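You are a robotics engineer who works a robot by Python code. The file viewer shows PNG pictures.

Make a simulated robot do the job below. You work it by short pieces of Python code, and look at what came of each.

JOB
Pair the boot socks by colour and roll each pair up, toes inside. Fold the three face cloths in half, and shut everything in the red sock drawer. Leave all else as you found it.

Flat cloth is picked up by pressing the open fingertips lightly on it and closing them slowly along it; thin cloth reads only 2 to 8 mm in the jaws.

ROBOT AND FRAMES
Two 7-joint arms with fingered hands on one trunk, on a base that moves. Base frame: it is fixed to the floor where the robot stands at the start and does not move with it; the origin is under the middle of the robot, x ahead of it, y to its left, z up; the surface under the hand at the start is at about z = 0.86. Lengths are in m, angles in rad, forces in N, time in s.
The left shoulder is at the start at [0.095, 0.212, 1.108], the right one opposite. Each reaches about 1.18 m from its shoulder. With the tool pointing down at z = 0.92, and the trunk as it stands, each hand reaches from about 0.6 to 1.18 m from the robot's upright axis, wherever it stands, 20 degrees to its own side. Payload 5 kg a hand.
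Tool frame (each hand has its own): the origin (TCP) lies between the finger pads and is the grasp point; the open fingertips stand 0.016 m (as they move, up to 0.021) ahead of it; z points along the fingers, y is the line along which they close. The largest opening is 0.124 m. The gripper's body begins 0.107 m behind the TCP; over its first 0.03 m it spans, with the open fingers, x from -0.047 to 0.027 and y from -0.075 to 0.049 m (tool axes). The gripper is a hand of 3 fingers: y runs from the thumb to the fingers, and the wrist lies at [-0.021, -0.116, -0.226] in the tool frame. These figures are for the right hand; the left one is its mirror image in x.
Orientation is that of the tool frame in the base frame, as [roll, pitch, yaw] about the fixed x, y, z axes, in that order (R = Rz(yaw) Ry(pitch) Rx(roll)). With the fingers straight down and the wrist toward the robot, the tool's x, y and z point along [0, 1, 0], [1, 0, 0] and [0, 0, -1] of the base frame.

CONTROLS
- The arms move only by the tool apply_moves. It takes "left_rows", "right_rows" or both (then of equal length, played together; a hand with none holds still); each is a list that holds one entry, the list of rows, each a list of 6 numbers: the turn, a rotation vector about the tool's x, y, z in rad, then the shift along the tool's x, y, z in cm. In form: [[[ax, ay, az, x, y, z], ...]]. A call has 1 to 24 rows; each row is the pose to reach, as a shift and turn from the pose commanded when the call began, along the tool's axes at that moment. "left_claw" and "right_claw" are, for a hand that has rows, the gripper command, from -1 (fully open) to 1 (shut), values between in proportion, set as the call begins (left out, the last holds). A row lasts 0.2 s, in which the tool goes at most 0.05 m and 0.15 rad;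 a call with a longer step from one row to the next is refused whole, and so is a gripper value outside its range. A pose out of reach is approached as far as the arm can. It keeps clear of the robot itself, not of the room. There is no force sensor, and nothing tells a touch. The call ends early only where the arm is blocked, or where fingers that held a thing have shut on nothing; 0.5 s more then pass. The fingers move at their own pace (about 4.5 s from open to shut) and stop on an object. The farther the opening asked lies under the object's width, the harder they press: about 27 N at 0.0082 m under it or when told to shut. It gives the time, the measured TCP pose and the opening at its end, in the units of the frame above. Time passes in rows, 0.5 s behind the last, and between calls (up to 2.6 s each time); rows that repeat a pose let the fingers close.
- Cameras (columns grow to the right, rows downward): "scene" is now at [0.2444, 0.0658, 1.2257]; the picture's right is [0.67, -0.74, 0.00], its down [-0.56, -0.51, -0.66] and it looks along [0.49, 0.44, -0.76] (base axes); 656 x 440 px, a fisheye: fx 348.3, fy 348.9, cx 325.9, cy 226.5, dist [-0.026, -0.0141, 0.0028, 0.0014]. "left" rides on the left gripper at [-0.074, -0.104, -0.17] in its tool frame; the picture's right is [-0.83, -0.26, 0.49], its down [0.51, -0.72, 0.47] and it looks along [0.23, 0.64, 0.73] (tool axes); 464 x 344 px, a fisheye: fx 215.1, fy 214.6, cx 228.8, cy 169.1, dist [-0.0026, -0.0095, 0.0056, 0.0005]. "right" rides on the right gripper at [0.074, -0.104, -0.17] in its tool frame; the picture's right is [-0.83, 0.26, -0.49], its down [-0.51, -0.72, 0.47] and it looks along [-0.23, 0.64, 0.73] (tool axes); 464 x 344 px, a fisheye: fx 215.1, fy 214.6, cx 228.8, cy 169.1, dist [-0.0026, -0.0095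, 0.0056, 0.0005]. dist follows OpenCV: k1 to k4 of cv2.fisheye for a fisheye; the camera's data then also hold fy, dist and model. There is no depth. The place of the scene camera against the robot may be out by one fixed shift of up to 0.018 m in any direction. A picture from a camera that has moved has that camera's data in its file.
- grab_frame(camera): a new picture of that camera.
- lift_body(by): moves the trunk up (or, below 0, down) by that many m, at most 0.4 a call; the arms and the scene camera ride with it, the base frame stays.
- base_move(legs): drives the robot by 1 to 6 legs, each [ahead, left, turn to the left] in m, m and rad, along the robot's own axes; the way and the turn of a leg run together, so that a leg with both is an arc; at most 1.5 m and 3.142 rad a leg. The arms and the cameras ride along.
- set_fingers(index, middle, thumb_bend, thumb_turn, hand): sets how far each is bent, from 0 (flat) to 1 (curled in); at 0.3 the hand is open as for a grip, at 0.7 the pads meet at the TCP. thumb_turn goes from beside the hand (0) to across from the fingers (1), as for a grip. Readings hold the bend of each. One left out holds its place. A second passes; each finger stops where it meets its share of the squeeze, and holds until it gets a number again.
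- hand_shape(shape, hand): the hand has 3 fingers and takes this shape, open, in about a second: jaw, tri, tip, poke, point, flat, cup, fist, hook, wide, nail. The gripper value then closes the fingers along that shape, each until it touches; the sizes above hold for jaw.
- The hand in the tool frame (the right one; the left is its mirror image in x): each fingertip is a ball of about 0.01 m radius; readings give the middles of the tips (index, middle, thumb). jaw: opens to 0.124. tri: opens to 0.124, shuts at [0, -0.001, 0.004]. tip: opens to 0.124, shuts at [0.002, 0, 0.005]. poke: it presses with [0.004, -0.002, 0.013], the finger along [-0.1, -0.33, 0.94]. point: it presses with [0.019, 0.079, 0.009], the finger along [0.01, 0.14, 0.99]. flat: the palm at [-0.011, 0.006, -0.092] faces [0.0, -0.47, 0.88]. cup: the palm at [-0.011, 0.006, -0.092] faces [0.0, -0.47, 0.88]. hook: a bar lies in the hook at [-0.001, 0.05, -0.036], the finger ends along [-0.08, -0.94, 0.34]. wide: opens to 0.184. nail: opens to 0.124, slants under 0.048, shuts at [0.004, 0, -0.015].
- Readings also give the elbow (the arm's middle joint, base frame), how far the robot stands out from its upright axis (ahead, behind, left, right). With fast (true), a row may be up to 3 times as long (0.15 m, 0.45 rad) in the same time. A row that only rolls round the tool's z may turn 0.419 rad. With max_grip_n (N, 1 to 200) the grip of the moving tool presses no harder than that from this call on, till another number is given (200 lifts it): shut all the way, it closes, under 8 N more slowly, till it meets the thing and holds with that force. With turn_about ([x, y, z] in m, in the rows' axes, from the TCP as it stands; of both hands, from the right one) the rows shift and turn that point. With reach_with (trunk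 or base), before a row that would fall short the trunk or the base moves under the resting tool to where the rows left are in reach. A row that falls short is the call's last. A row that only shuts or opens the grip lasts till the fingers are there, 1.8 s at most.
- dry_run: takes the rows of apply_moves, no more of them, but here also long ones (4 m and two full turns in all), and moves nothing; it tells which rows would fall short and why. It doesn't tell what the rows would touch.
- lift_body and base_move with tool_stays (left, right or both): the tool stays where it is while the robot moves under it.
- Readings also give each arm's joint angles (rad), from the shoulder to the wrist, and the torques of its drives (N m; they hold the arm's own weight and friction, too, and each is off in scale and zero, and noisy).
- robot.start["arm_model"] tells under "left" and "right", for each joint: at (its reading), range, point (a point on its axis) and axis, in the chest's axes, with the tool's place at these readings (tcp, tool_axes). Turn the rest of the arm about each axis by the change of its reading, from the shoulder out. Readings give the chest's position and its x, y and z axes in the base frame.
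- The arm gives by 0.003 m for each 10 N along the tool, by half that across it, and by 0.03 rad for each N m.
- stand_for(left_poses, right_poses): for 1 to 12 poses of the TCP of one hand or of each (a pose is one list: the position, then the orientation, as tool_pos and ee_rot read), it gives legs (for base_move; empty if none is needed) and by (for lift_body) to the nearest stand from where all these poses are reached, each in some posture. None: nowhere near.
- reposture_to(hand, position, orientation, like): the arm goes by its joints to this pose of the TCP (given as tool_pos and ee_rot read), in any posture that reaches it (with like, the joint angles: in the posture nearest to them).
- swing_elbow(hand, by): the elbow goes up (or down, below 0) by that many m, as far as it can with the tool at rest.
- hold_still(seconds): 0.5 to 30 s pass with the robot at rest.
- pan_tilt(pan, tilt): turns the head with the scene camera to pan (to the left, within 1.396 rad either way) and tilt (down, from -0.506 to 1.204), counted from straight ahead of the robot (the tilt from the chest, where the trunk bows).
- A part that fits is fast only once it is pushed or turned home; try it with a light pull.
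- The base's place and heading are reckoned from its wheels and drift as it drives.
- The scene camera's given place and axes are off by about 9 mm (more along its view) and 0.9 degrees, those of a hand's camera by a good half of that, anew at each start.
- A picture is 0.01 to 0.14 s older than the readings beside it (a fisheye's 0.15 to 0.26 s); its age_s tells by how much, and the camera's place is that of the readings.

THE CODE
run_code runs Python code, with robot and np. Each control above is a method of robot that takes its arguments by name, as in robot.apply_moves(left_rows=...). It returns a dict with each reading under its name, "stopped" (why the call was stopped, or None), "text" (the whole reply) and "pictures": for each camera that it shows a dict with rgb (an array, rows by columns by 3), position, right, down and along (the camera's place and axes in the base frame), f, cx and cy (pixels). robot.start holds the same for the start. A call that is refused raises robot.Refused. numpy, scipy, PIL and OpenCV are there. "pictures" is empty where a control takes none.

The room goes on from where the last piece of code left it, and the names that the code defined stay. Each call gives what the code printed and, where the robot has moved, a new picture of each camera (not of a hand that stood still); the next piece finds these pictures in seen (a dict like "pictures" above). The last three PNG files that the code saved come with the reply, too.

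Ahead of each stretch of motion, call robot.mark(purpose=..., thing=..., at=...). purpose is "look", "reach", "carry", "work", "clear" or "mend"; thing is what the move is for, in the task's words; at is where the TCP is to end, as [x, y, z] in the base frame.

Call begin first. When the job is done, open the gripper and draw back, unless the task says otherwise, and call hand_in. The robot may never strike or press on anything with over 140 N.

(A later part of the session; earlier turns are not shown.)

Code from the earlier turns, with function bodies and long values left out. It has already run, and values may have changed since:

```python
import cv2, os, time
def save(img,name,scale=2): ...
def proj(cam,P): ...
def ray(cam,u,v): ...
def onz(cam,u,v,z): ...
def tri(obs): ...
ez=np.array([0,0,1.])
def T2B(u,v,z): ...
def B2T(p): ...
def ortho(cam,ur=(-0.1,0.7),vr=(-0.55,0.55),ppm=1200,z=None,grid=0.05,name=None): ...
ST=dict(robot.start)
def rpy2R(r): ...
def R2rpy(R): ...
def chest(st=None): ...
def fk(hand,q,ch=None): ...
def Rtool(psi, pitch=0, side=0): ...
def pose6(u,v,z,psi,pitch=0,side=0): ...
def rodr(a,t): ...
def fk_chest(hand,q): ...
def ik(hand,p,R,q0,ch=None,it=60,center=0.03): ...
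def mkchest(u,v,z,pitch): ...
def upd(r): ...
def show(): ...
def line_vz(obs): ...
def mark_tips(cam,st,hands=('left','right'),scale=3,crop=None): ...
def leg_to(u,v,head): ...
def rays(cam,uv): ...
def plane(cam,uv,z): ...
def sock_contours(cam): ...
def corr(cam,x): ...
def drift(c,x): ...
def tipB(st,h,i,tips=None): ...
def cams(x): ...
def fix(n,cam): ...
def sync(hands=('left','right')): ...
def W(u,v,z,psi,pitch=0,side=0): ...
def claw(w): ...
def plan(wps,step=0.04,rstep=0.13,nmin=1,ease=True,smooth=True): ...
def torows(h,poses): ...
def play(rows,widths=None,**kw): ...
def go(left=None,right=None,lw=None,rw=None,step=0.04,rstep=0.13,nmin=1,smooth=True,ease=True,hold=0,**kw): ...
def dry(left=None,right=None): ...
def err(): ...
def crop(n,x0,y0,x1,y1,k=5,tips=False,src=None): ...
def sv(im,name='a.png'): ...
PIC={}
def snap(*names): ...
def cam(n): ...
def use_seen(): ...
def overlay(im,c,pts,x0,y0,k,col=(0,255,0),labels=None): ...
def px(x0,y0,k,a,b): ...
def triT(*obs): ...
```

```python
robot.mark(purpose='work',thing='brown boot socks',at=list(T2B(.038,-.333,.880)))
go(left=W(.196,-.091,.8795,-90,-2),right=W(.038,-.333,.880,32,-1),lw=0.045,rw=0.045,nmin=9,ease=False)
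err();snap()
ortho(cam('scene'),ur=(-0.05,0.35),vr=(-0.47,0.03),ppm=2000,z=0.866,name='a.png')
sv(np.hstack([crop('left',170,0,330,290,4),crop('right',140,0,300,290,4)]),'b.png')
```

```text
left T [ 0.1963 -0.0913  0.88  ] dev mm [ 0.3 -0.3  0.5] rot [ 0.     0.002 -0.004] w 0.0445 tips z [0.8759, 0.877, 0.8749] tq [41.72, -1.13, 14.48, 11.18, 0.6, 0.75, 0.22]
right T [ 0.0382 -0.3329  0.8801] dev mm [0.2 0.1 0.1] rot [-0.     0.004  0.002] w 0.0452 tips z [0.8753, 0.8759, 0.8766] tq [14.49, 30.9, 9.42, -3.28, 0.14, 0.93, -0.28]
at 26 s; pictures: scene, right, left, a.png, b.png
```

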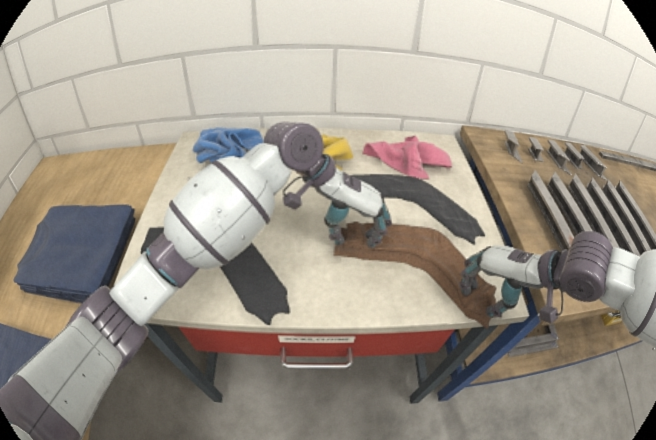

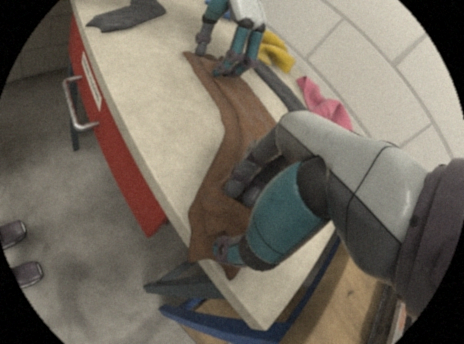

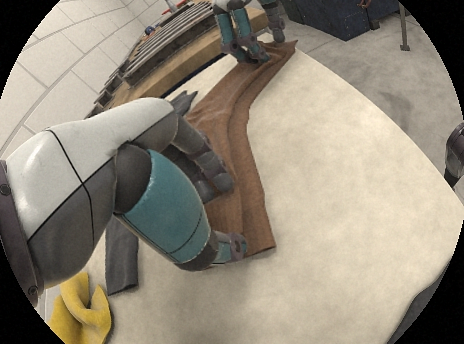

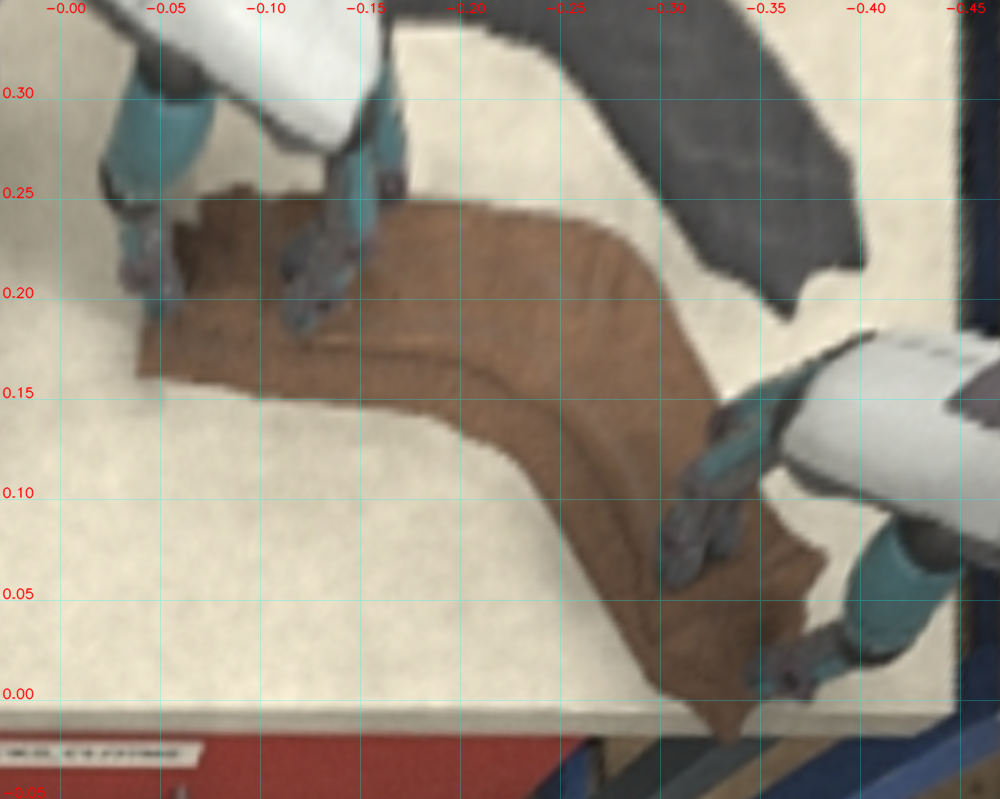

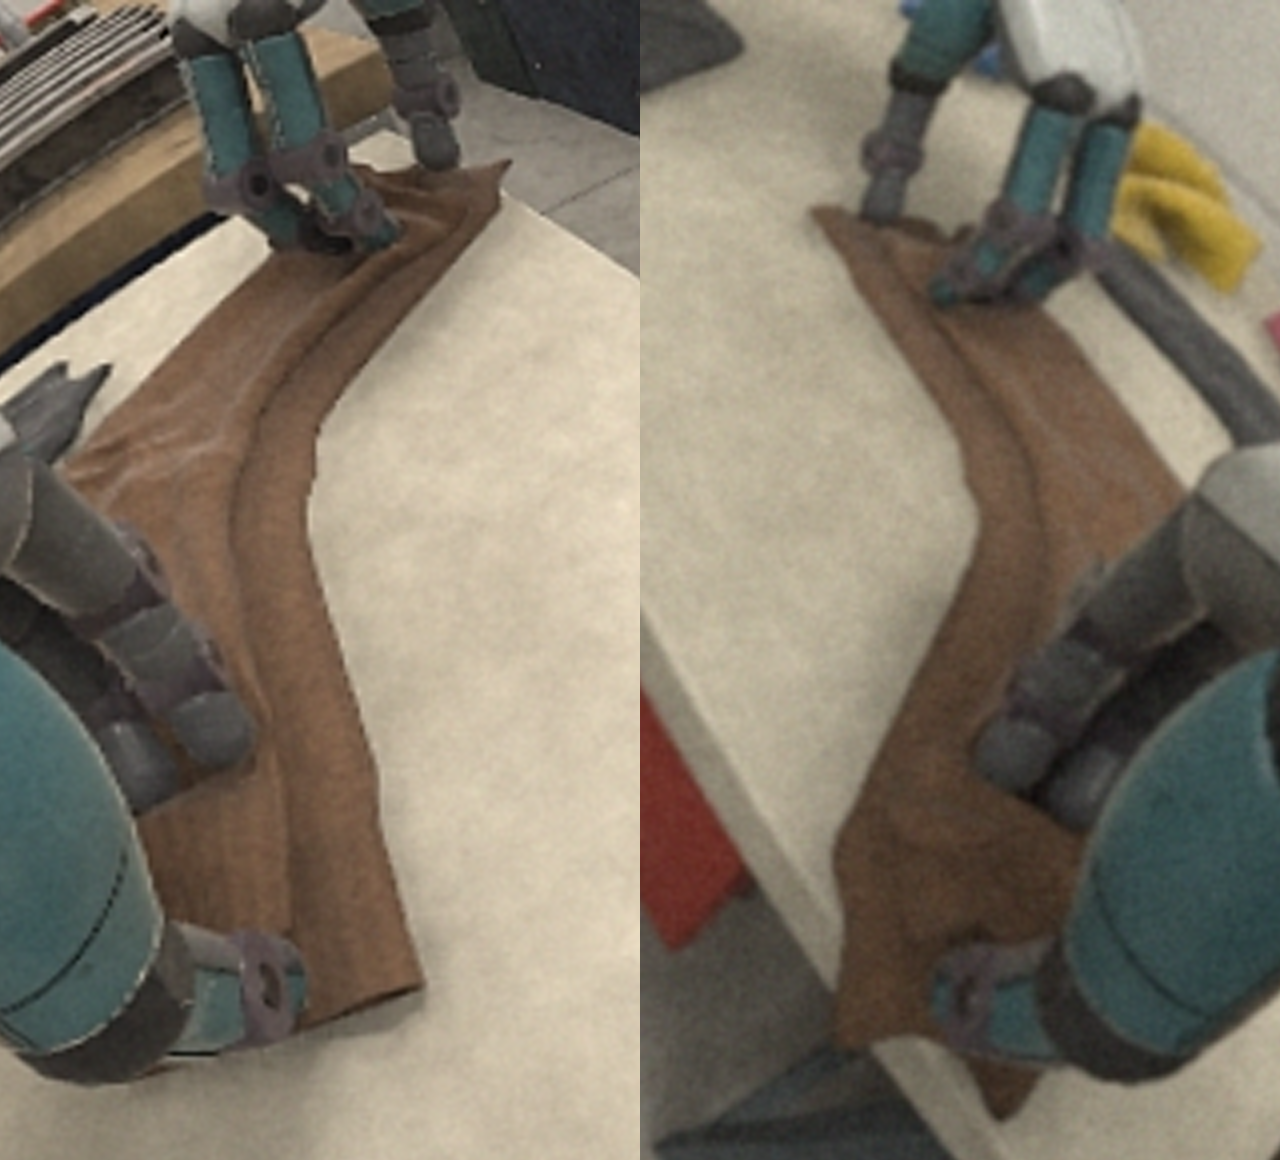

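```python
robot.mark(purpose='reach',thing='grey boot sock',at=list(T2B(.250,-.356,.873)))
go(left=[W(.205,-.092,.915,-90,-2),W(.30,-.096,.935,-90,-2),W(.383,-.100,.905,-90,-2),W(.385,-.100,.880,-90,-2)],
   right=[W(.047,-.334,.915,32,-1),W(.15,-.345,.935,34,-1),W(.248,-.356,.905,36,-1),W(.250,-.356,.880,36,-1)],step=0.03)
err();snap()
ortho(cam('scene'),ur=(-0.05,0.5),vr=(-0.47,0.03),ppm=1800,z=0.866,name='a.png')
```

```text
left T [ 0.3847 -0.1002  0.8812] dev mm [-0.3 -0.2  1.2] rot [ 0.002 -0.     0.   ] w 0.0445 tips z [0.8769, 0.8782, 0.8762] tq [52.36, -3.31, 10.4, 10.99, 0.55, 0.44, 0.15]
right T [ 0.25   -0.3559  0.8801] dev mm [0.  0.1 0.1] rot [0.002 0.003 0.   ] w 0.0452 tips z [0.8752, 0.8759, 0.8767] tq [23.93, 22.87, 11.74, -2.49, 0.2, 1.02, -0.2]
at 28 s; pictures: scene, right, left, a.png
```

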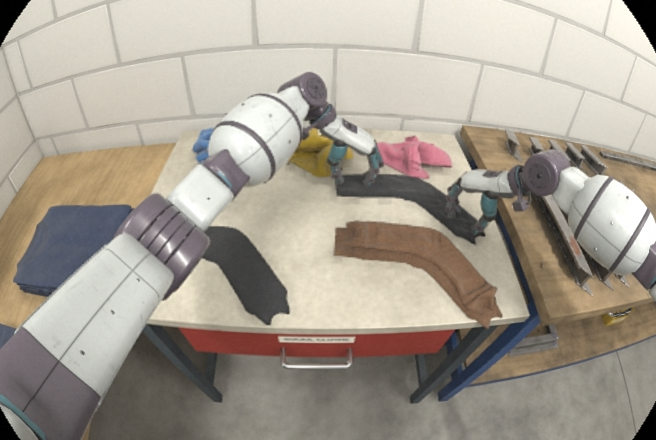

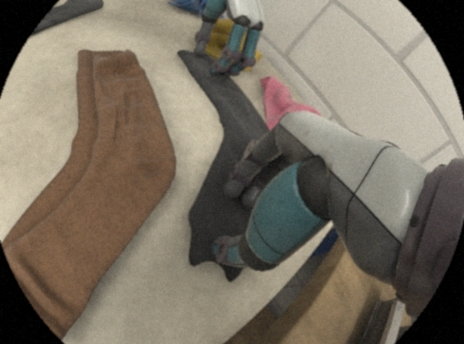

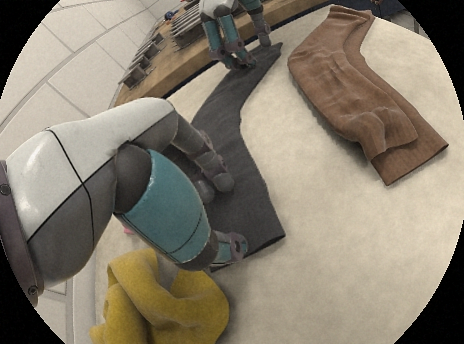

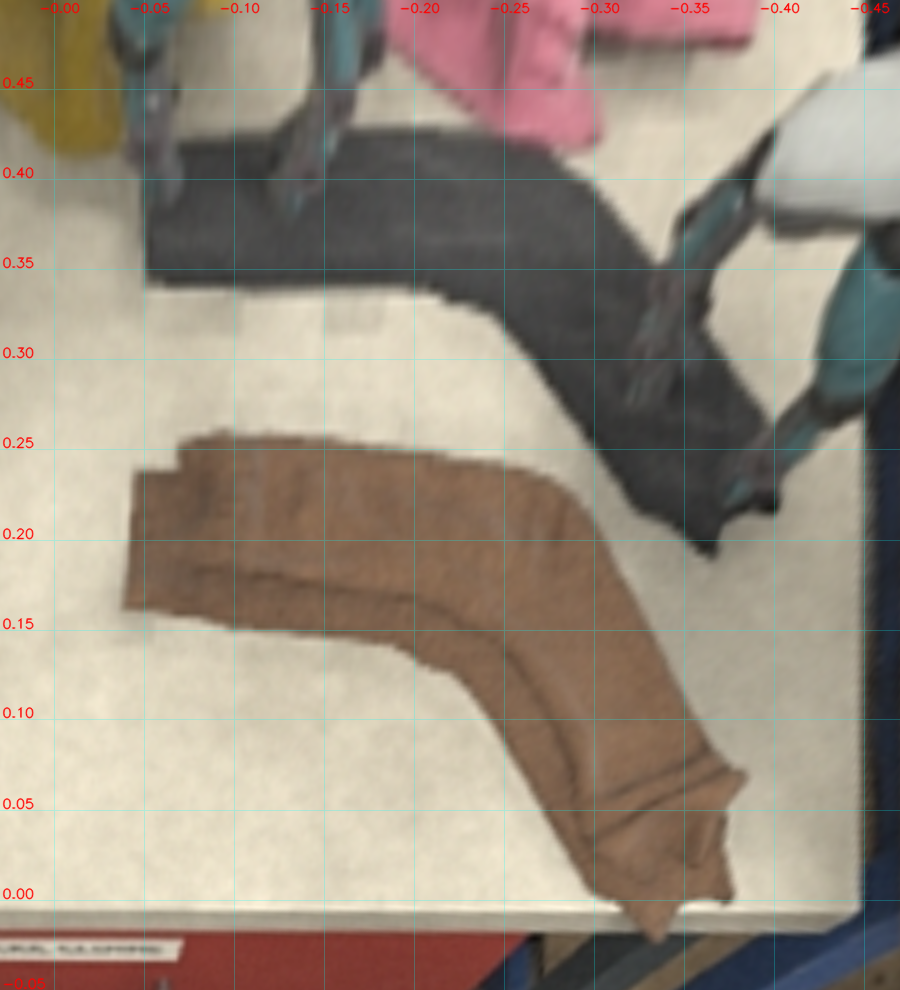

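```python
robot.mark(purpose='reach',thing='grey boot sock',at=list(T2B(.258,-.350,.873)))
go(left=W(.385,-.100,.873,-90,-2),right=W(.250,-.356,.873,36,-1),step=0.005,ease=False)
go(left=W(.385,-.112,.8725,-90,-2),right=W(.260,-.349,.8725,36,-1),lw=0,rw=0,nmin=9,ease=False,hold=1)
err()
robot.mark(purpose='carry',thing='grey boot sock',at=list(T2B(.115,.084,.975)))
go(left=[W(.375,-.112,.90,-90,-2),W(.345,-.08,.985,-90),W(.29,.12,1.0,-90),W(.241,.319,.975,-90)],
   right=[W(.253,-.342,.90,36,-1),W(.222,-.31,.985,36),W(.167,-.112,1.0,35),W(.115,.084,.975,35)],step=0.035)
err()
```

```text
left T [ 0.3845 -0.1127  0.8768] dev mm [-0.5 -0.7  4.3] rot [ 0.005  0.004 -0.002] w 0.0 tips z [0.872, 0.8727, 0.8738] tq [49.82, -3.83, 9.14, 10.57, 0.2, 0.46, 0.08]
right T [ 0.2596 -0.3494  0.8747] dev mm [-0.4 -0.4  2.2] rot [0.002 0.002 0.   ] w 0.0 tips z [0.869, 0.8702, 0.8708] tq [23.22, 19.66, 9.3, -3.46, 0.06, 0.56, -0.18]
left T [0.2407 0.3189 0.9757] dev mm [-0.3 -0.1  0.7] rot [-0.002 -0.     0.003] w 0.0 tips z [0.9714, 0.9714, 0.973] tq [40.69, 16.65, 16.55, 7.92, 0.47, 0.32, 0.21]
right T [0.1151 0.0837 0.9749] dev mm [ 0.1 -0.3 -0.1] rot [0.002 0.    0.002] w 0.0 tips z [0.9691, 0.9704, 0.9712] tq [27.63, -0.93, 9.65, -0.77, -0.73, 0.5, -0.07]
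at 36 s; pictures: scene, right, left
```

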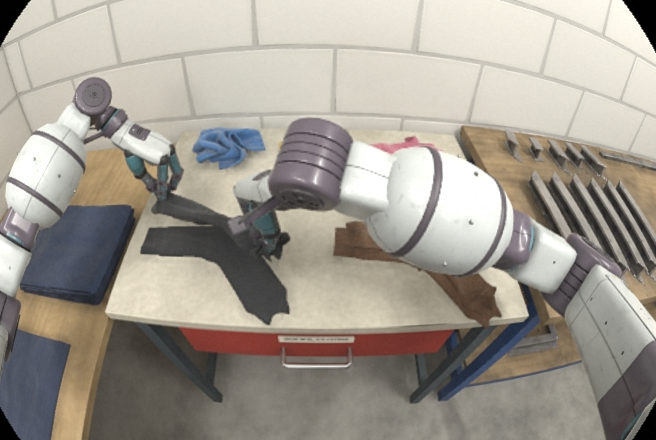

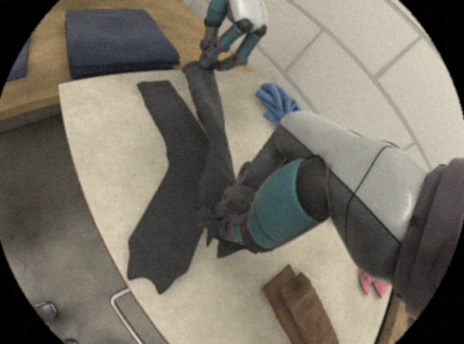

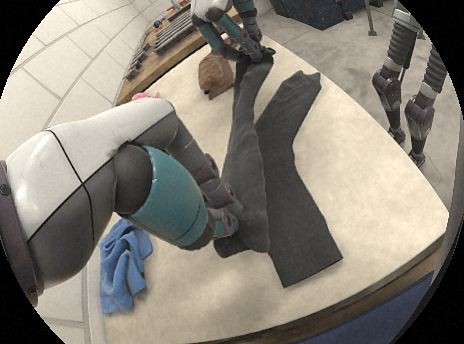

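```python
robot.mark(purpose='carry',thing='grey boot sock',at=list(T2B(.068,.106,.882)))
go(left=[W(.238,.321,.95,-90),W(.224,.328,.922,-90,-1),W(.204,.336,.897,-90,-2),W(.192,.343,.882,-90,-2)],
   right=[W(.112,.086,.95,35),W(.098,.093,.922,35),W(.078,.102,.897,35,-1),W(.066,.106,.882,35,-1)],step=0.018)
err();snap()
ortho(cam('scene'),ur=(-0.05,0.35),vr=(-0.03,0.47),ppm=2000,z=0.866,name='a.png')
sv(np.hstack([crop('left',170,0,330,290,4),crop('right',140,0,300,290,4)]),'b.png')
```

```text
left T [0.1918 0.3421 0.8827] dev mm [-0.2 -0.9  0.7] rot [-0.006 -0.     0.004] w 0.0 tips z [0.8784, 0.8786, 0.8792] tq [34.65, 21.24, 16.05, 7.86, 0.73, 0.12, 0.18]
right T [0.066  0.106  0.8823] dev mm [-0.   0.   0.3] rot [ 0.003  0.    -0.   ] w 0.0 tips z [0.8765, 0.8778, 0.8784] tq [24.22, -0.95, 9.73, -1.17, -0.65, 0.35, -0.26]
at 41 s; pictures: scene, right, left, a.png, b.png
```

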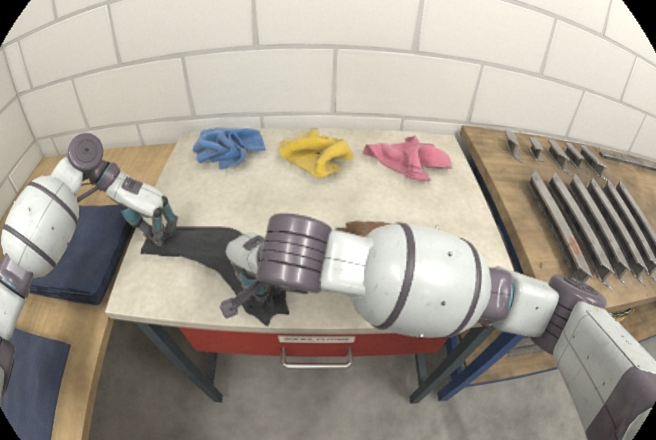

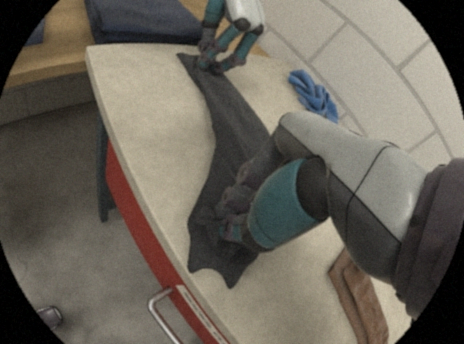

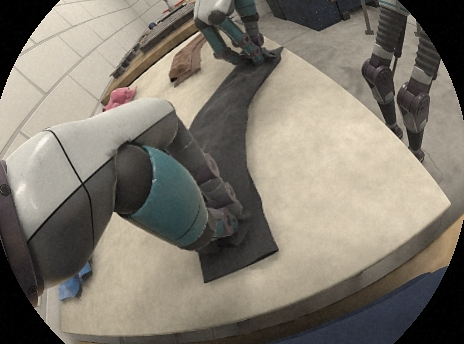

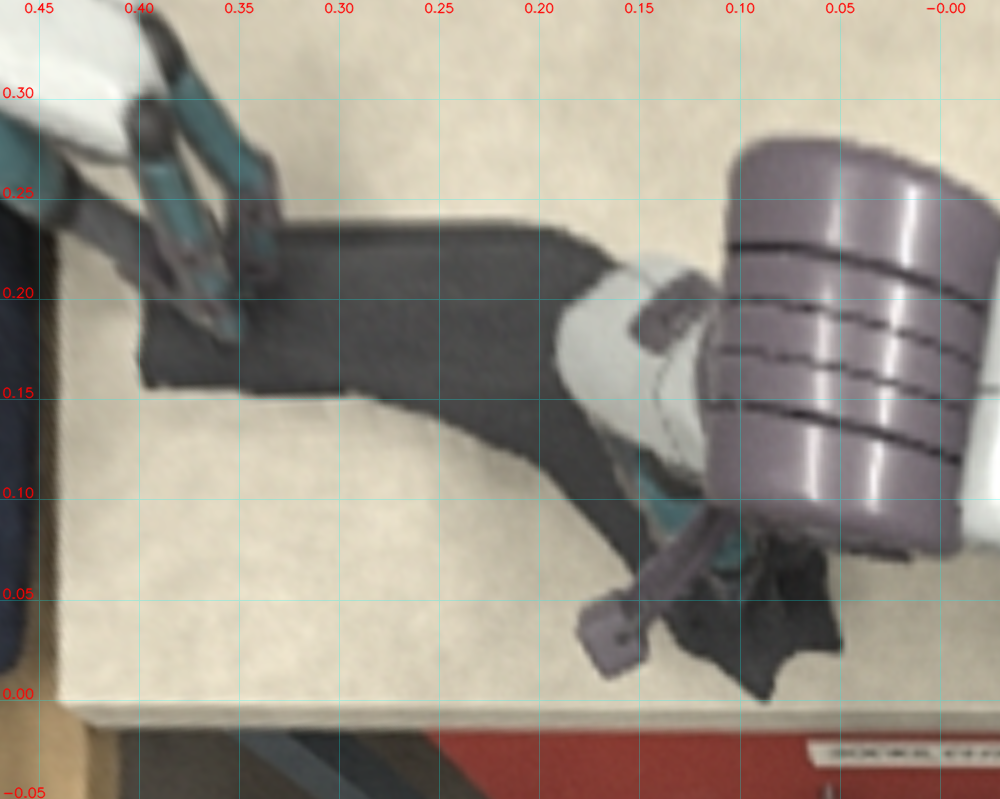

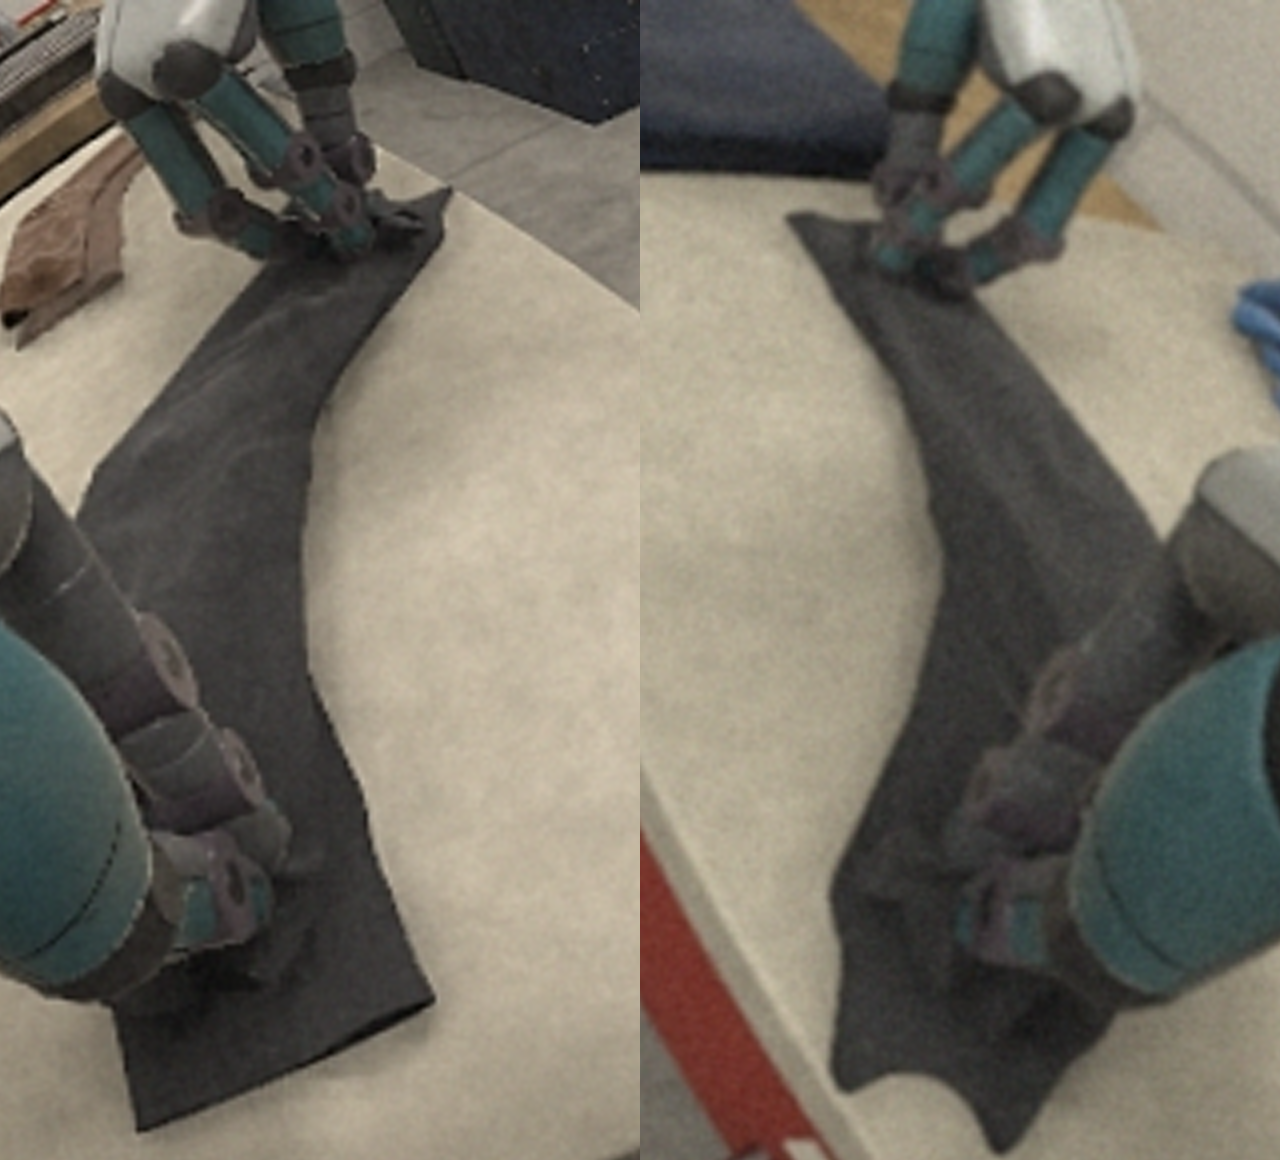

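```python
robot.mark(purpose='work',thing='grey boot socks',at=list(T2B(.047,.091,.878)))
go(left=W(.194,.364,.8775,-90,-2),right=W(.047,.091,.878,35,-1.5),lw=0.045,rw=0.045,nmin=9,ease=False)
err();snap('left','right')
def boost(im,g=0.6): return (255*(im/255.)**g).astype(np.uint8)
sv(boost(np.hstack([crop('left',170,0,330,290,4),crop('right',140,0,300,290,4)])),'b.png')
```

```text
left T [0.1938 0.3637 0.8771] dev mm [-0.2 -0.3 -0.4] rot [-0.006 -0.002  0.004] w 0.0428 tips z [0.8736, 0.8729, 0.8723] tq [33.21, 22.34, 16.96, 6.81, 0.79, 0.35, 0.08]
right T [0.0468 0.0911 0.8779] dev mm [-0.2  0.1 -0.1] rot [ 0.004  0.002 -0.001] w 0.0439 tips z [0.8732, 0.8752, 0.8728] tq [24.45, -0.8, 8.94, 1.23, -0.57, 0.56, -0.3]
at 45 s; pictures: scene, right, left, b.png
```

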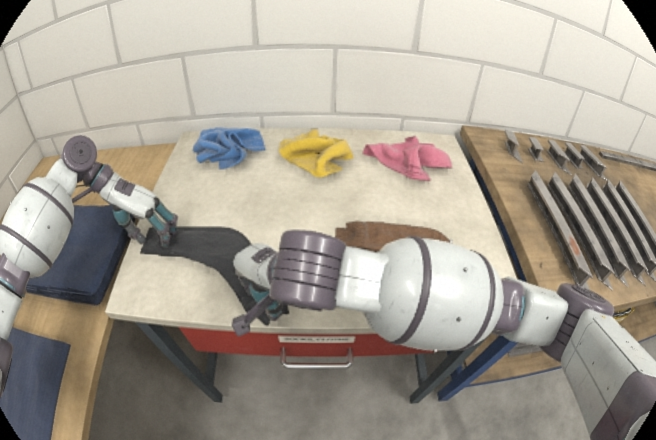

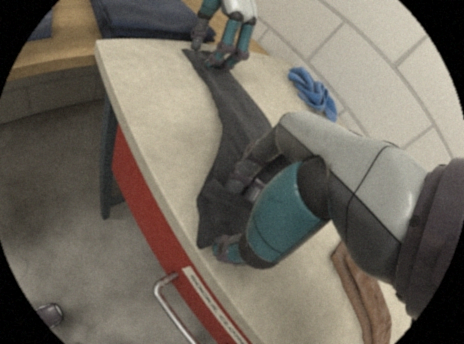

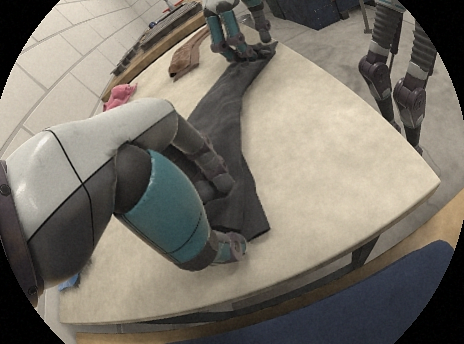

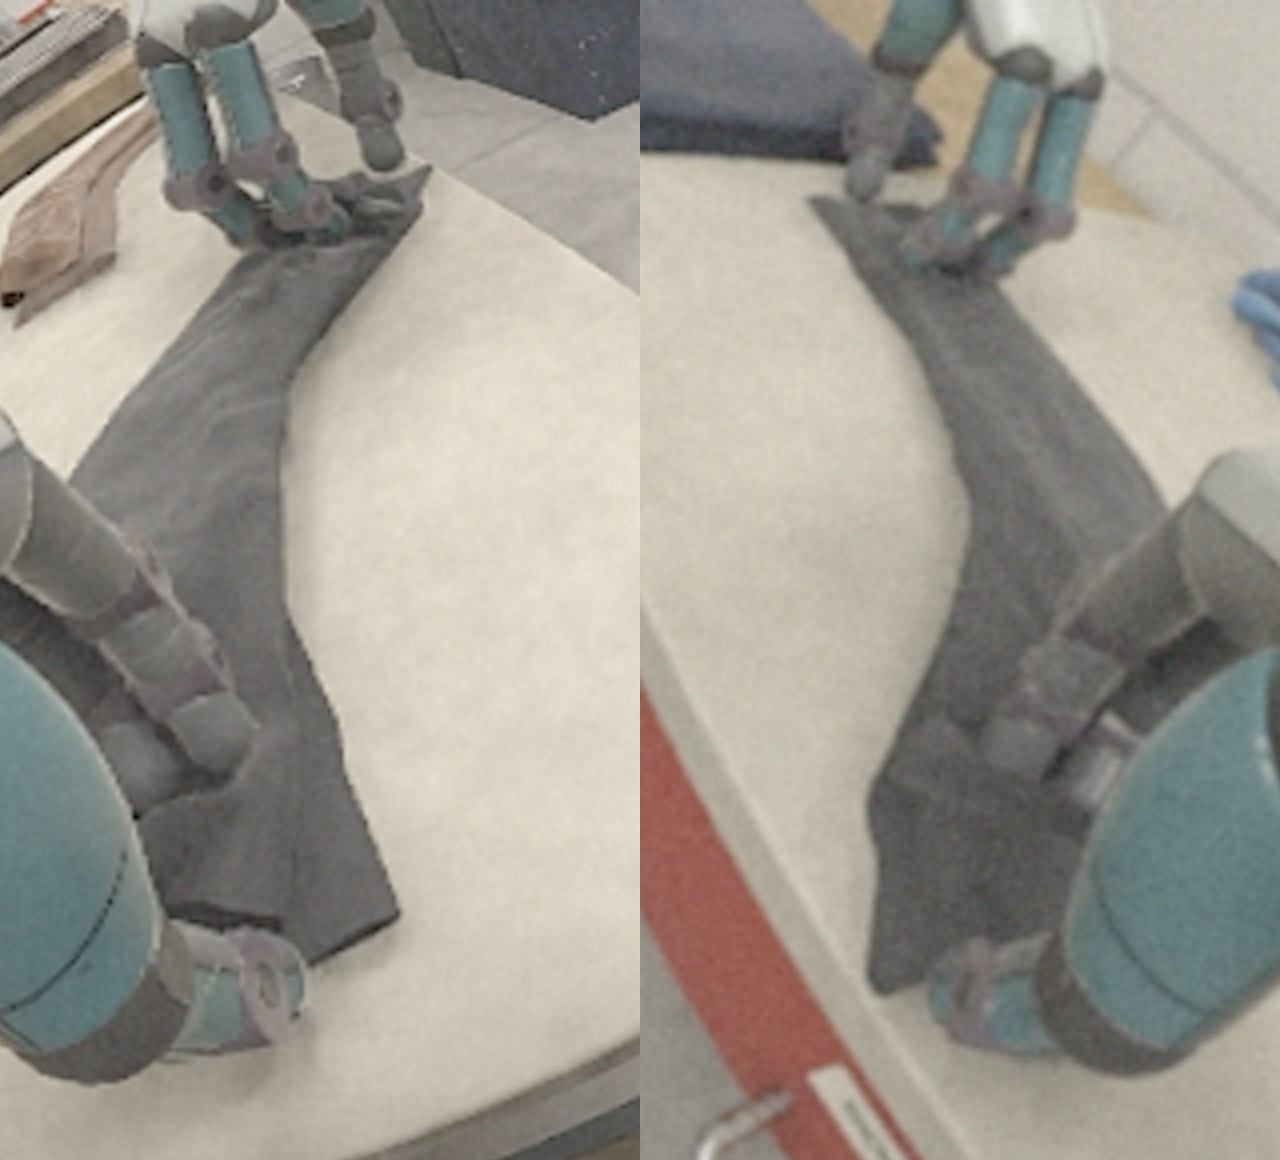

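```python
use_seen()
def tipsT(h):
    return [B2T(tipB(ST,h,i)).round(4) for i in range(3)]
print(tipsT('right'),tipsT('left'))
a=boost(ortho(cam('right'),ur=(-0.05,0.30),vr=(0,0.45),ppm=1700,z=0.865));b=boost(ortho(cam('left'),ur=(-0.05,0.30),vr=(0,0.45),ppm=1700,z=0.865))
sv(np.hstack([a,b]))
sv(boost(crop('left',190,0,300,90,10)),'b.png')
```

```text
[array([0.0678, 0.116 , 0.8732]), array([0.0822, 0.0967, 0.8752]), array([0.0188, 0.0717, 0.8728])] [array([0.1847, 0.3311, 0.8736]), array([0.2101, 0.3324, 0.8729]), array([0.1935, 0.3964, 0.8723])]
at 45 s; pictures: a.png, b.png
```

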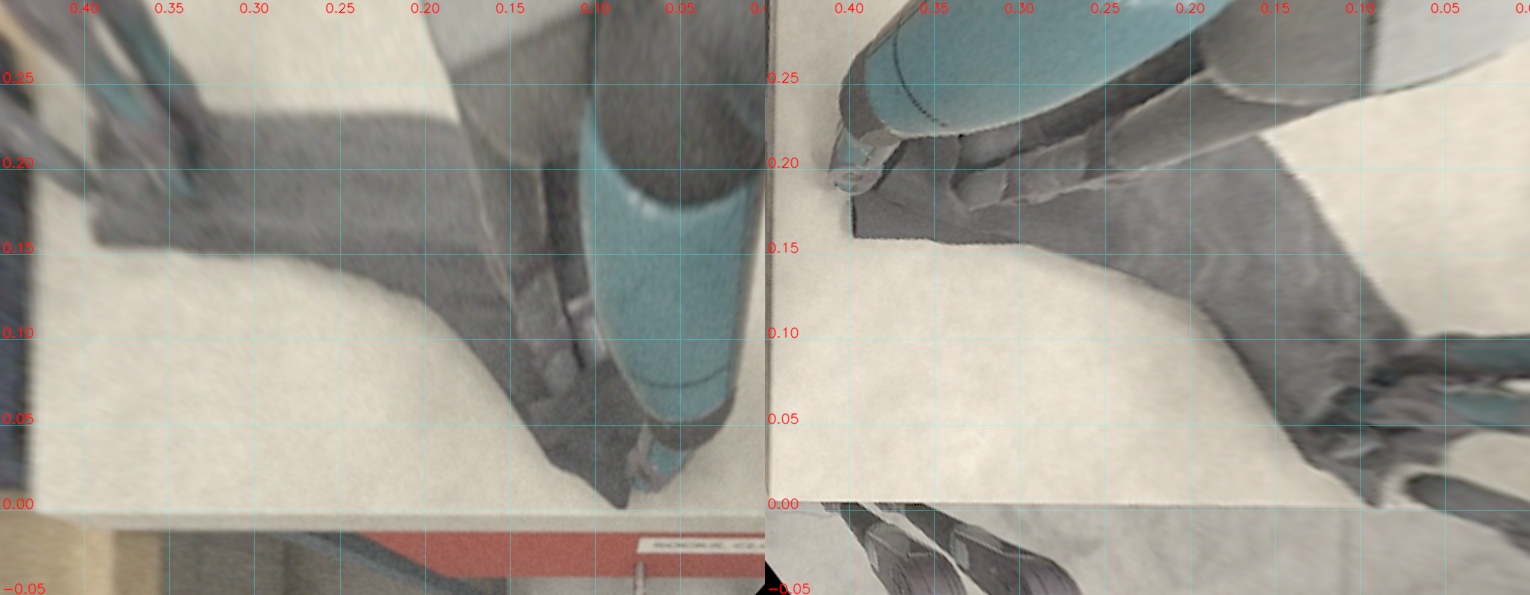

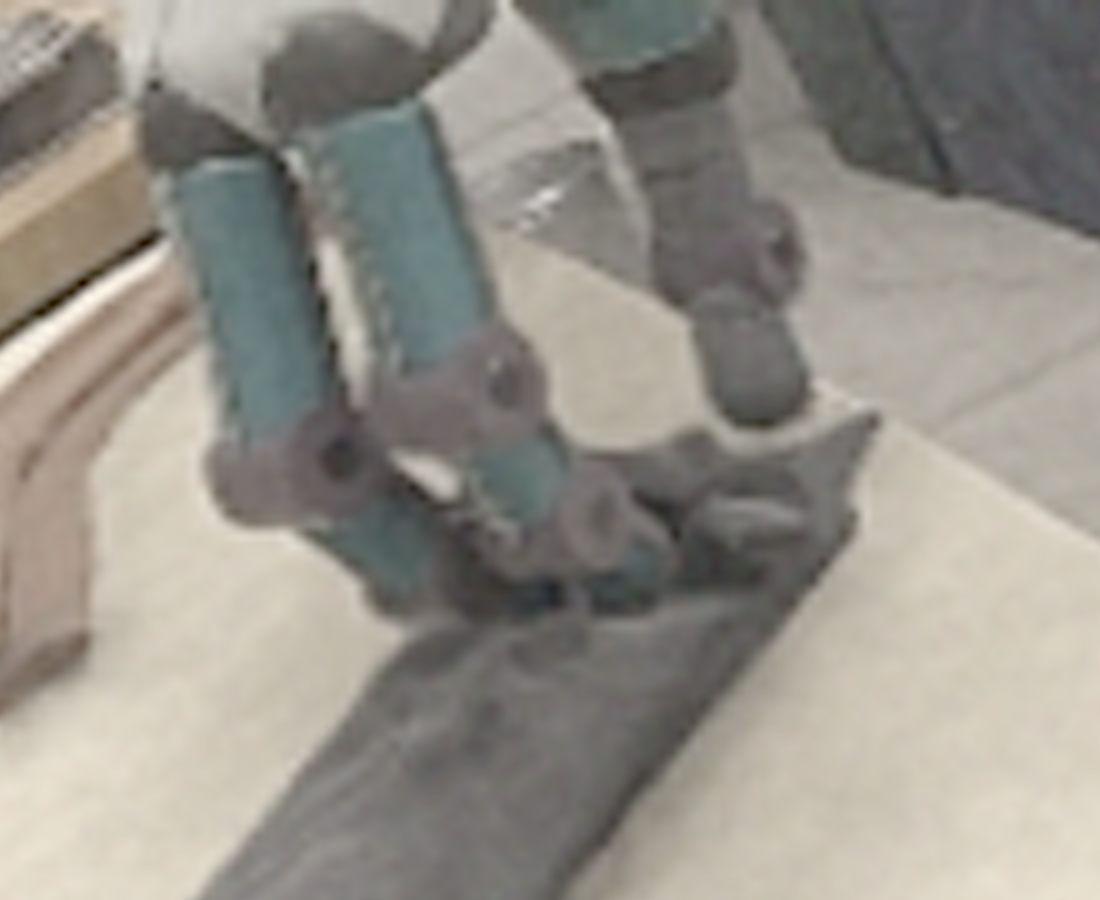

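```python
def along(o,psi,s,t=0): 
    a=np.radians(psi);return (o[0]+s*np.cos(a)-t*np.sin(a),o[1]+s*np.sin(a)+t*np.cos(a))
o=(.047,.091)
robot.mark(purpose='work',thing='grey boot socks, toes',at=list(T2B(*along(o,35,0.012),.895)))
go(right=W(*o,.873,35,-1.5),step=0.005,ease=False)
go(right=W(*along(o,35,0.006),.873,35,-1.5),rw=0,nmin=9,ease=False,hold=1)
err()
go(right=[W(*along(o,35,0.008),.885,35,5),W(*along(o,35,0.022),.903,35,25)],step=0.012)
err();snap('left','right')
def look():
    sv(boost(np.hstack([crop('left',180,0,310,130,6),crop('right',150,150,280,280,6)]),0.65),'b.png')
look()
```

```text
left T [0.1931 0.3633 0.8778] dev mm [-0.9 -0.7  0.3] rot [-0.006 -0.     0.004] w 0.0432 tips z [0.8743, 0.8737, 0.873] tq [35.01, 20.9, 16.48, 7.83, 0.79, 0.43, 0.11]
right T [0.0517 0.0941 0.8759] dev mm [-0.3 -0.3  2.9] rot [-0.     0.002 -0.001] w 0.0 tips z [0.8699, 0.8715, 0.8705] tq [21.94, 0.98, 7.24, -2.32, -0.33, -0.17, -0.37]
left T [0.1937 0.3633 0.8776] dev mm [-0.3 -0.7  0.1] rot [-0.006 -0.002  0.004] w 0.0432 tips z [0.8741, 0.8734, 0.8728] tq [34.69, 23.36, 17.66, 7.8, 0.75, 0.39, 0.02]
right T [0.065  0.1039 0.9028] dev mm [-0.   0.3 -0.2] rot [ 0.002 -0.    -0.   ] w 0.0 tips z [0.8949, 0.8969, 0.9036] tq [28.24, -4.01, 9.46, -2.79, -0.44, 0.09, -0.19]
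at 51 s; pictures: scene, right, b.png
```

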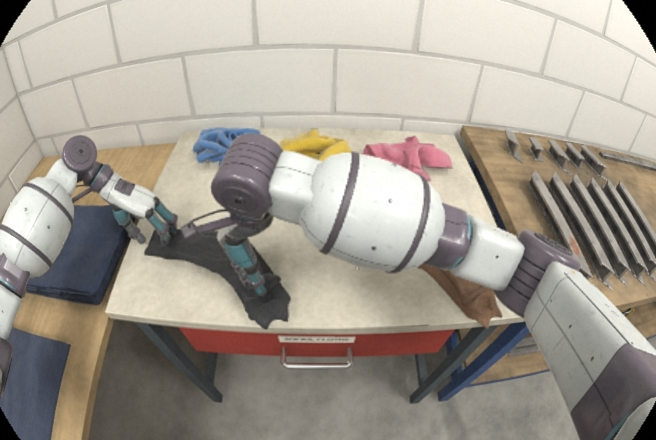

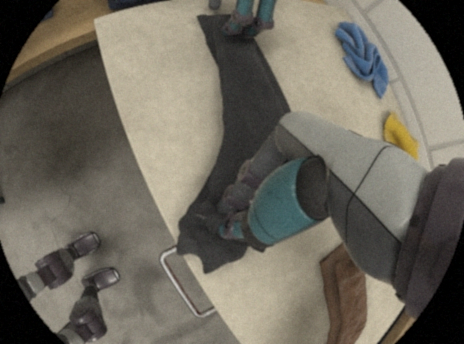

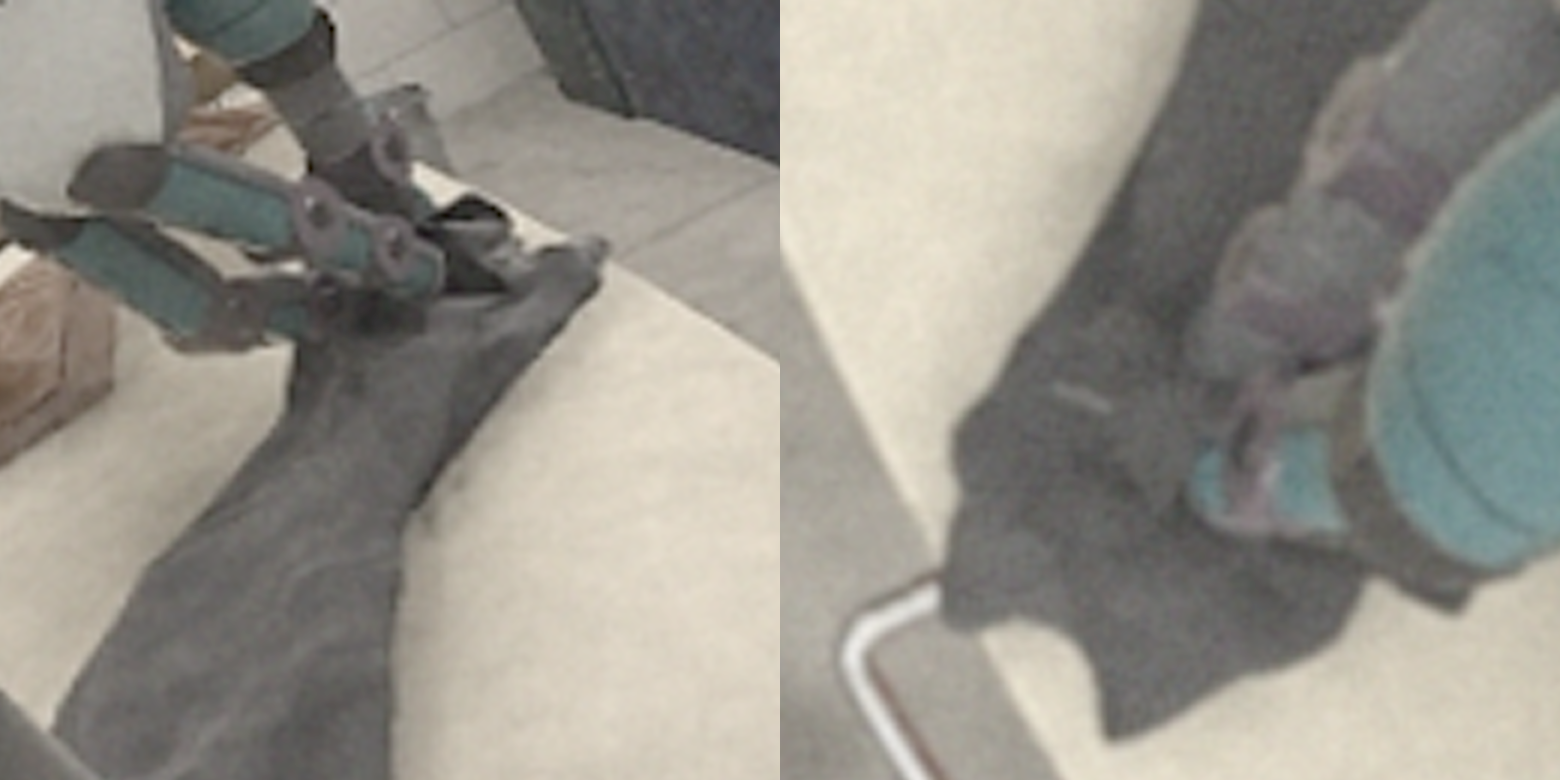

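```python
robot.mark(purpose='work',thing='grey boot socks, toes',at=list(T2B(*along(o,35,0.048),.890)))
go(right=[W(*along(o,35,0.038),.901,35,30),W(*along(o,35,0.050),.890,35,30)],step=0.012)
go(right=[W(*along(o,35,0.058),.897,35,25),W(*along(o,35,0.056),.925,35,15),W(*along(o,35,0.0),.915,35,-1.5)],rw=0.035,step=0.008,rstep=0.1)
err();snap('left','right');look()
a=boost(ortho(cam('right'),ur=(-0.05,0.20),vr=(0,0.25),ppm=2800,z=0.865));b=boost(ortho(cam('left'),ur=(-0.05,0.20),vr=(0,0.25),ppm=2800,z=0.865))
sv(np.hstack([a,b]))
```

```text
left T [0.1936 0.3634 0.8775] dev mm [-0.4 -0.6  0. ] rot [-0.006 -0.002  0.004] w 0.0432 tips z [0.874, 0.8733, 0.8727] tq [35.0, 21.18, 15.54, 7.73, 0.69, 0.19, 0.08]
right T [0.0467 0.0909 0.915 ] dev mm [-0.3 -0.1  0. ] rot [-0.001  0.003 -0.   ] w 0.0354 tips z [0.9109, 0.911, 0.9109] tq [24.93, -0.54, 9.9, 0.19, -0.5, 0.8, -0.3]
at 56 s; pictures: scene, right, b.png, a.png
```

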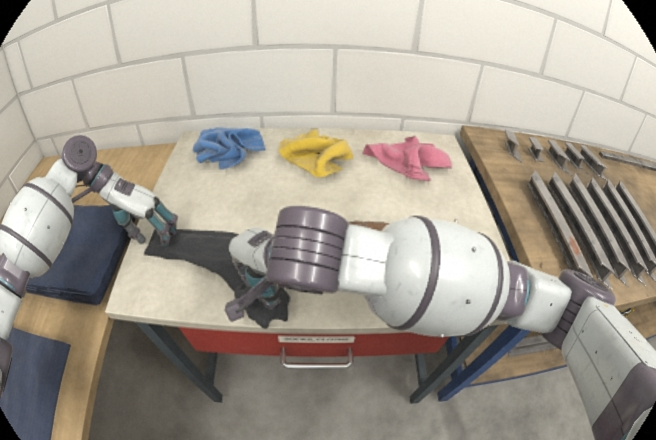

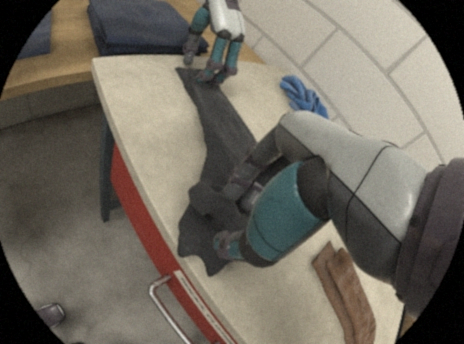

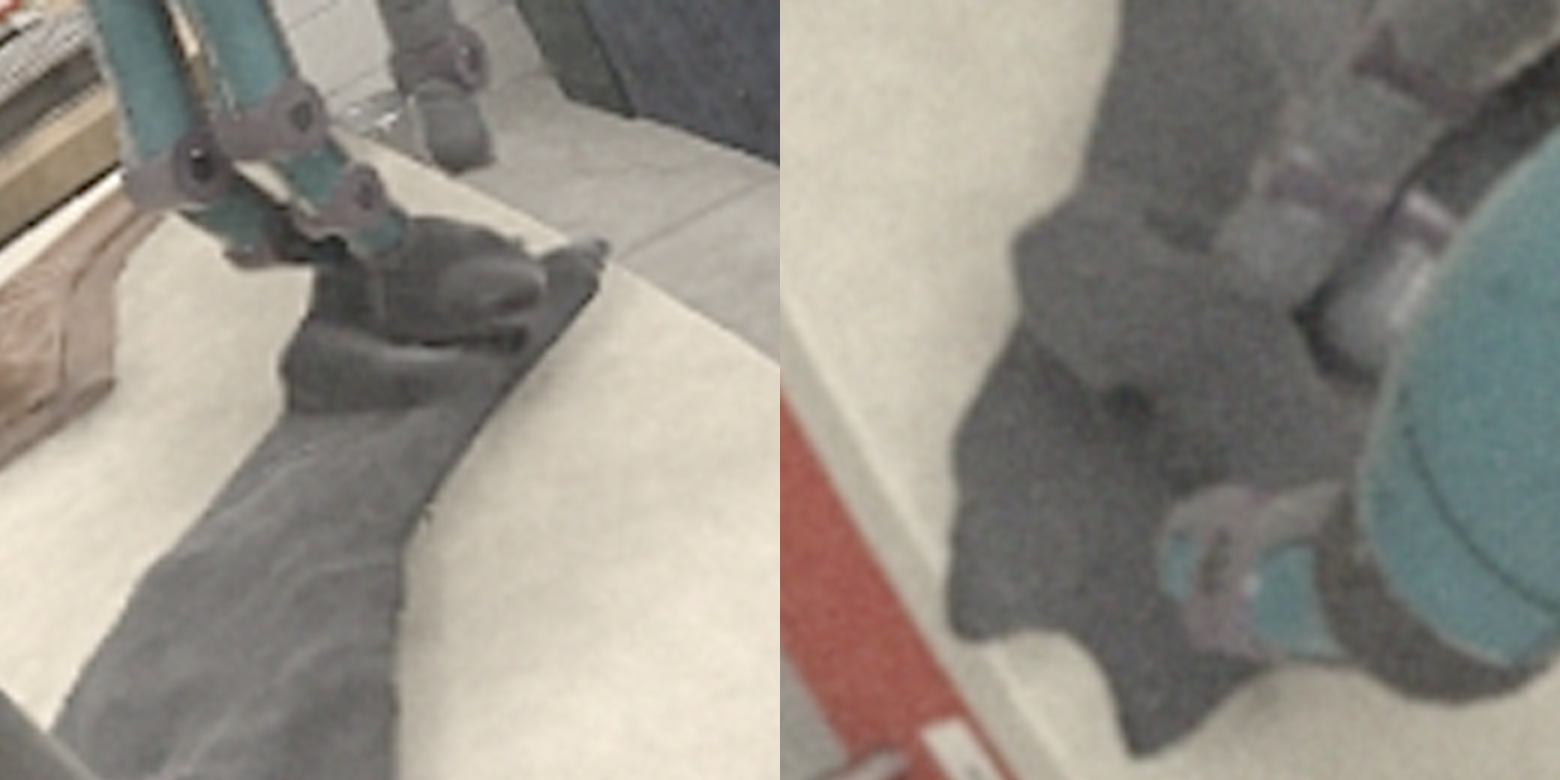

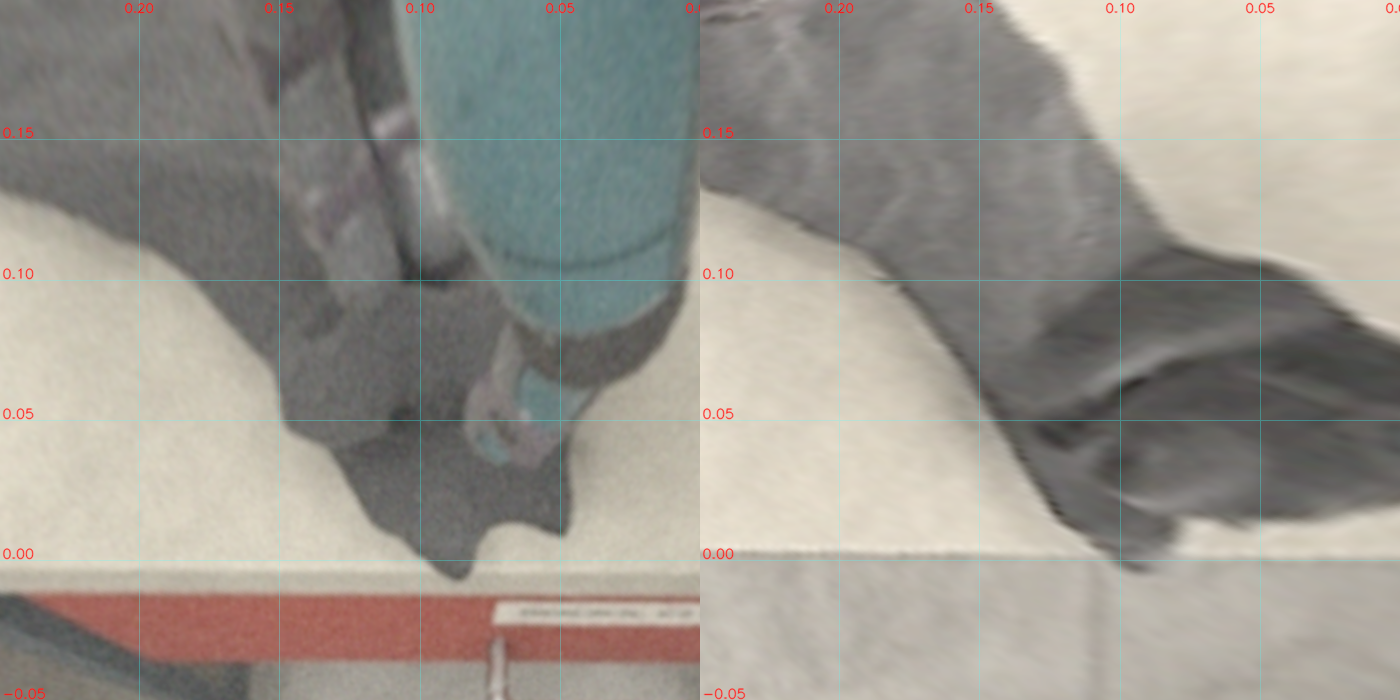

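```python
def snapavg(n,k=8):
    acc=0
    for i in range(k):
        c=robot.grab_frame(camera=n)['pictures'][n];acc=acc+c['rgb'].astype(np.float32)
    c=dict(c);c['f32']=acc/k;c['rgb']=np.clip(acc/k+.5,0,255).astype(np.uint8);PIC[n]=fix(n,c)
def zoomT(n,p,half=0.07,size=760,lo=None,hi=None,up=True):
    # rectified pinhole view from camera n, aimed at table point p, z up
    c=cam(n);P=T2B(*p);d=P-c['position'];L=np.linalg.norm(d);d=d/L
    rt=np.cross(d,ez);rt/=np.linalg.norm(rt);dn=np.cross(d,rt)
    g=np.linspace(-half,half,size);X,Y=np.meshgrid(g,g)
    uv=proj(c,P+X[...,None]*rt+Y[...,None]*dn).astype(np.float32)
    im=cv2.remap(c.get('f32',c['rgb'].astype(np.float32)),uv[...,0],uv[...,1],cv2.INTER_CUBIC)
    lo=0 if lo is None else lo;hi=255 if hi is None else hi
    im=(np.clip((im-lo)/(hi-lo),0,1)*255).astype(np.uint8)
    Z[n]=(P,rt,dn,half,size,c);return im
Z={}
t0=time.time();snapavg('left');snapavg('right');print(time.time()-t0,ST['clock'])
print(cam('right')['rgb'][200:230,195:215].reshape(-1,3).std(0),seen['right']['rgb'][200:230,195:215].reshape(-1,3).std(0))
sv(np.hstack([zoomT('left',(.06,.10,.875),lo=15,hi=120),zoomT('right',(.06,.10,.875),lo=15,hi=120)]))
```

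```text
4.280886888504028 55.9
[8.37274082 8.13468227 7.96952529] [8.94223297 8.74889183 8.64789233]
at 56 s; pictures: a.png
```

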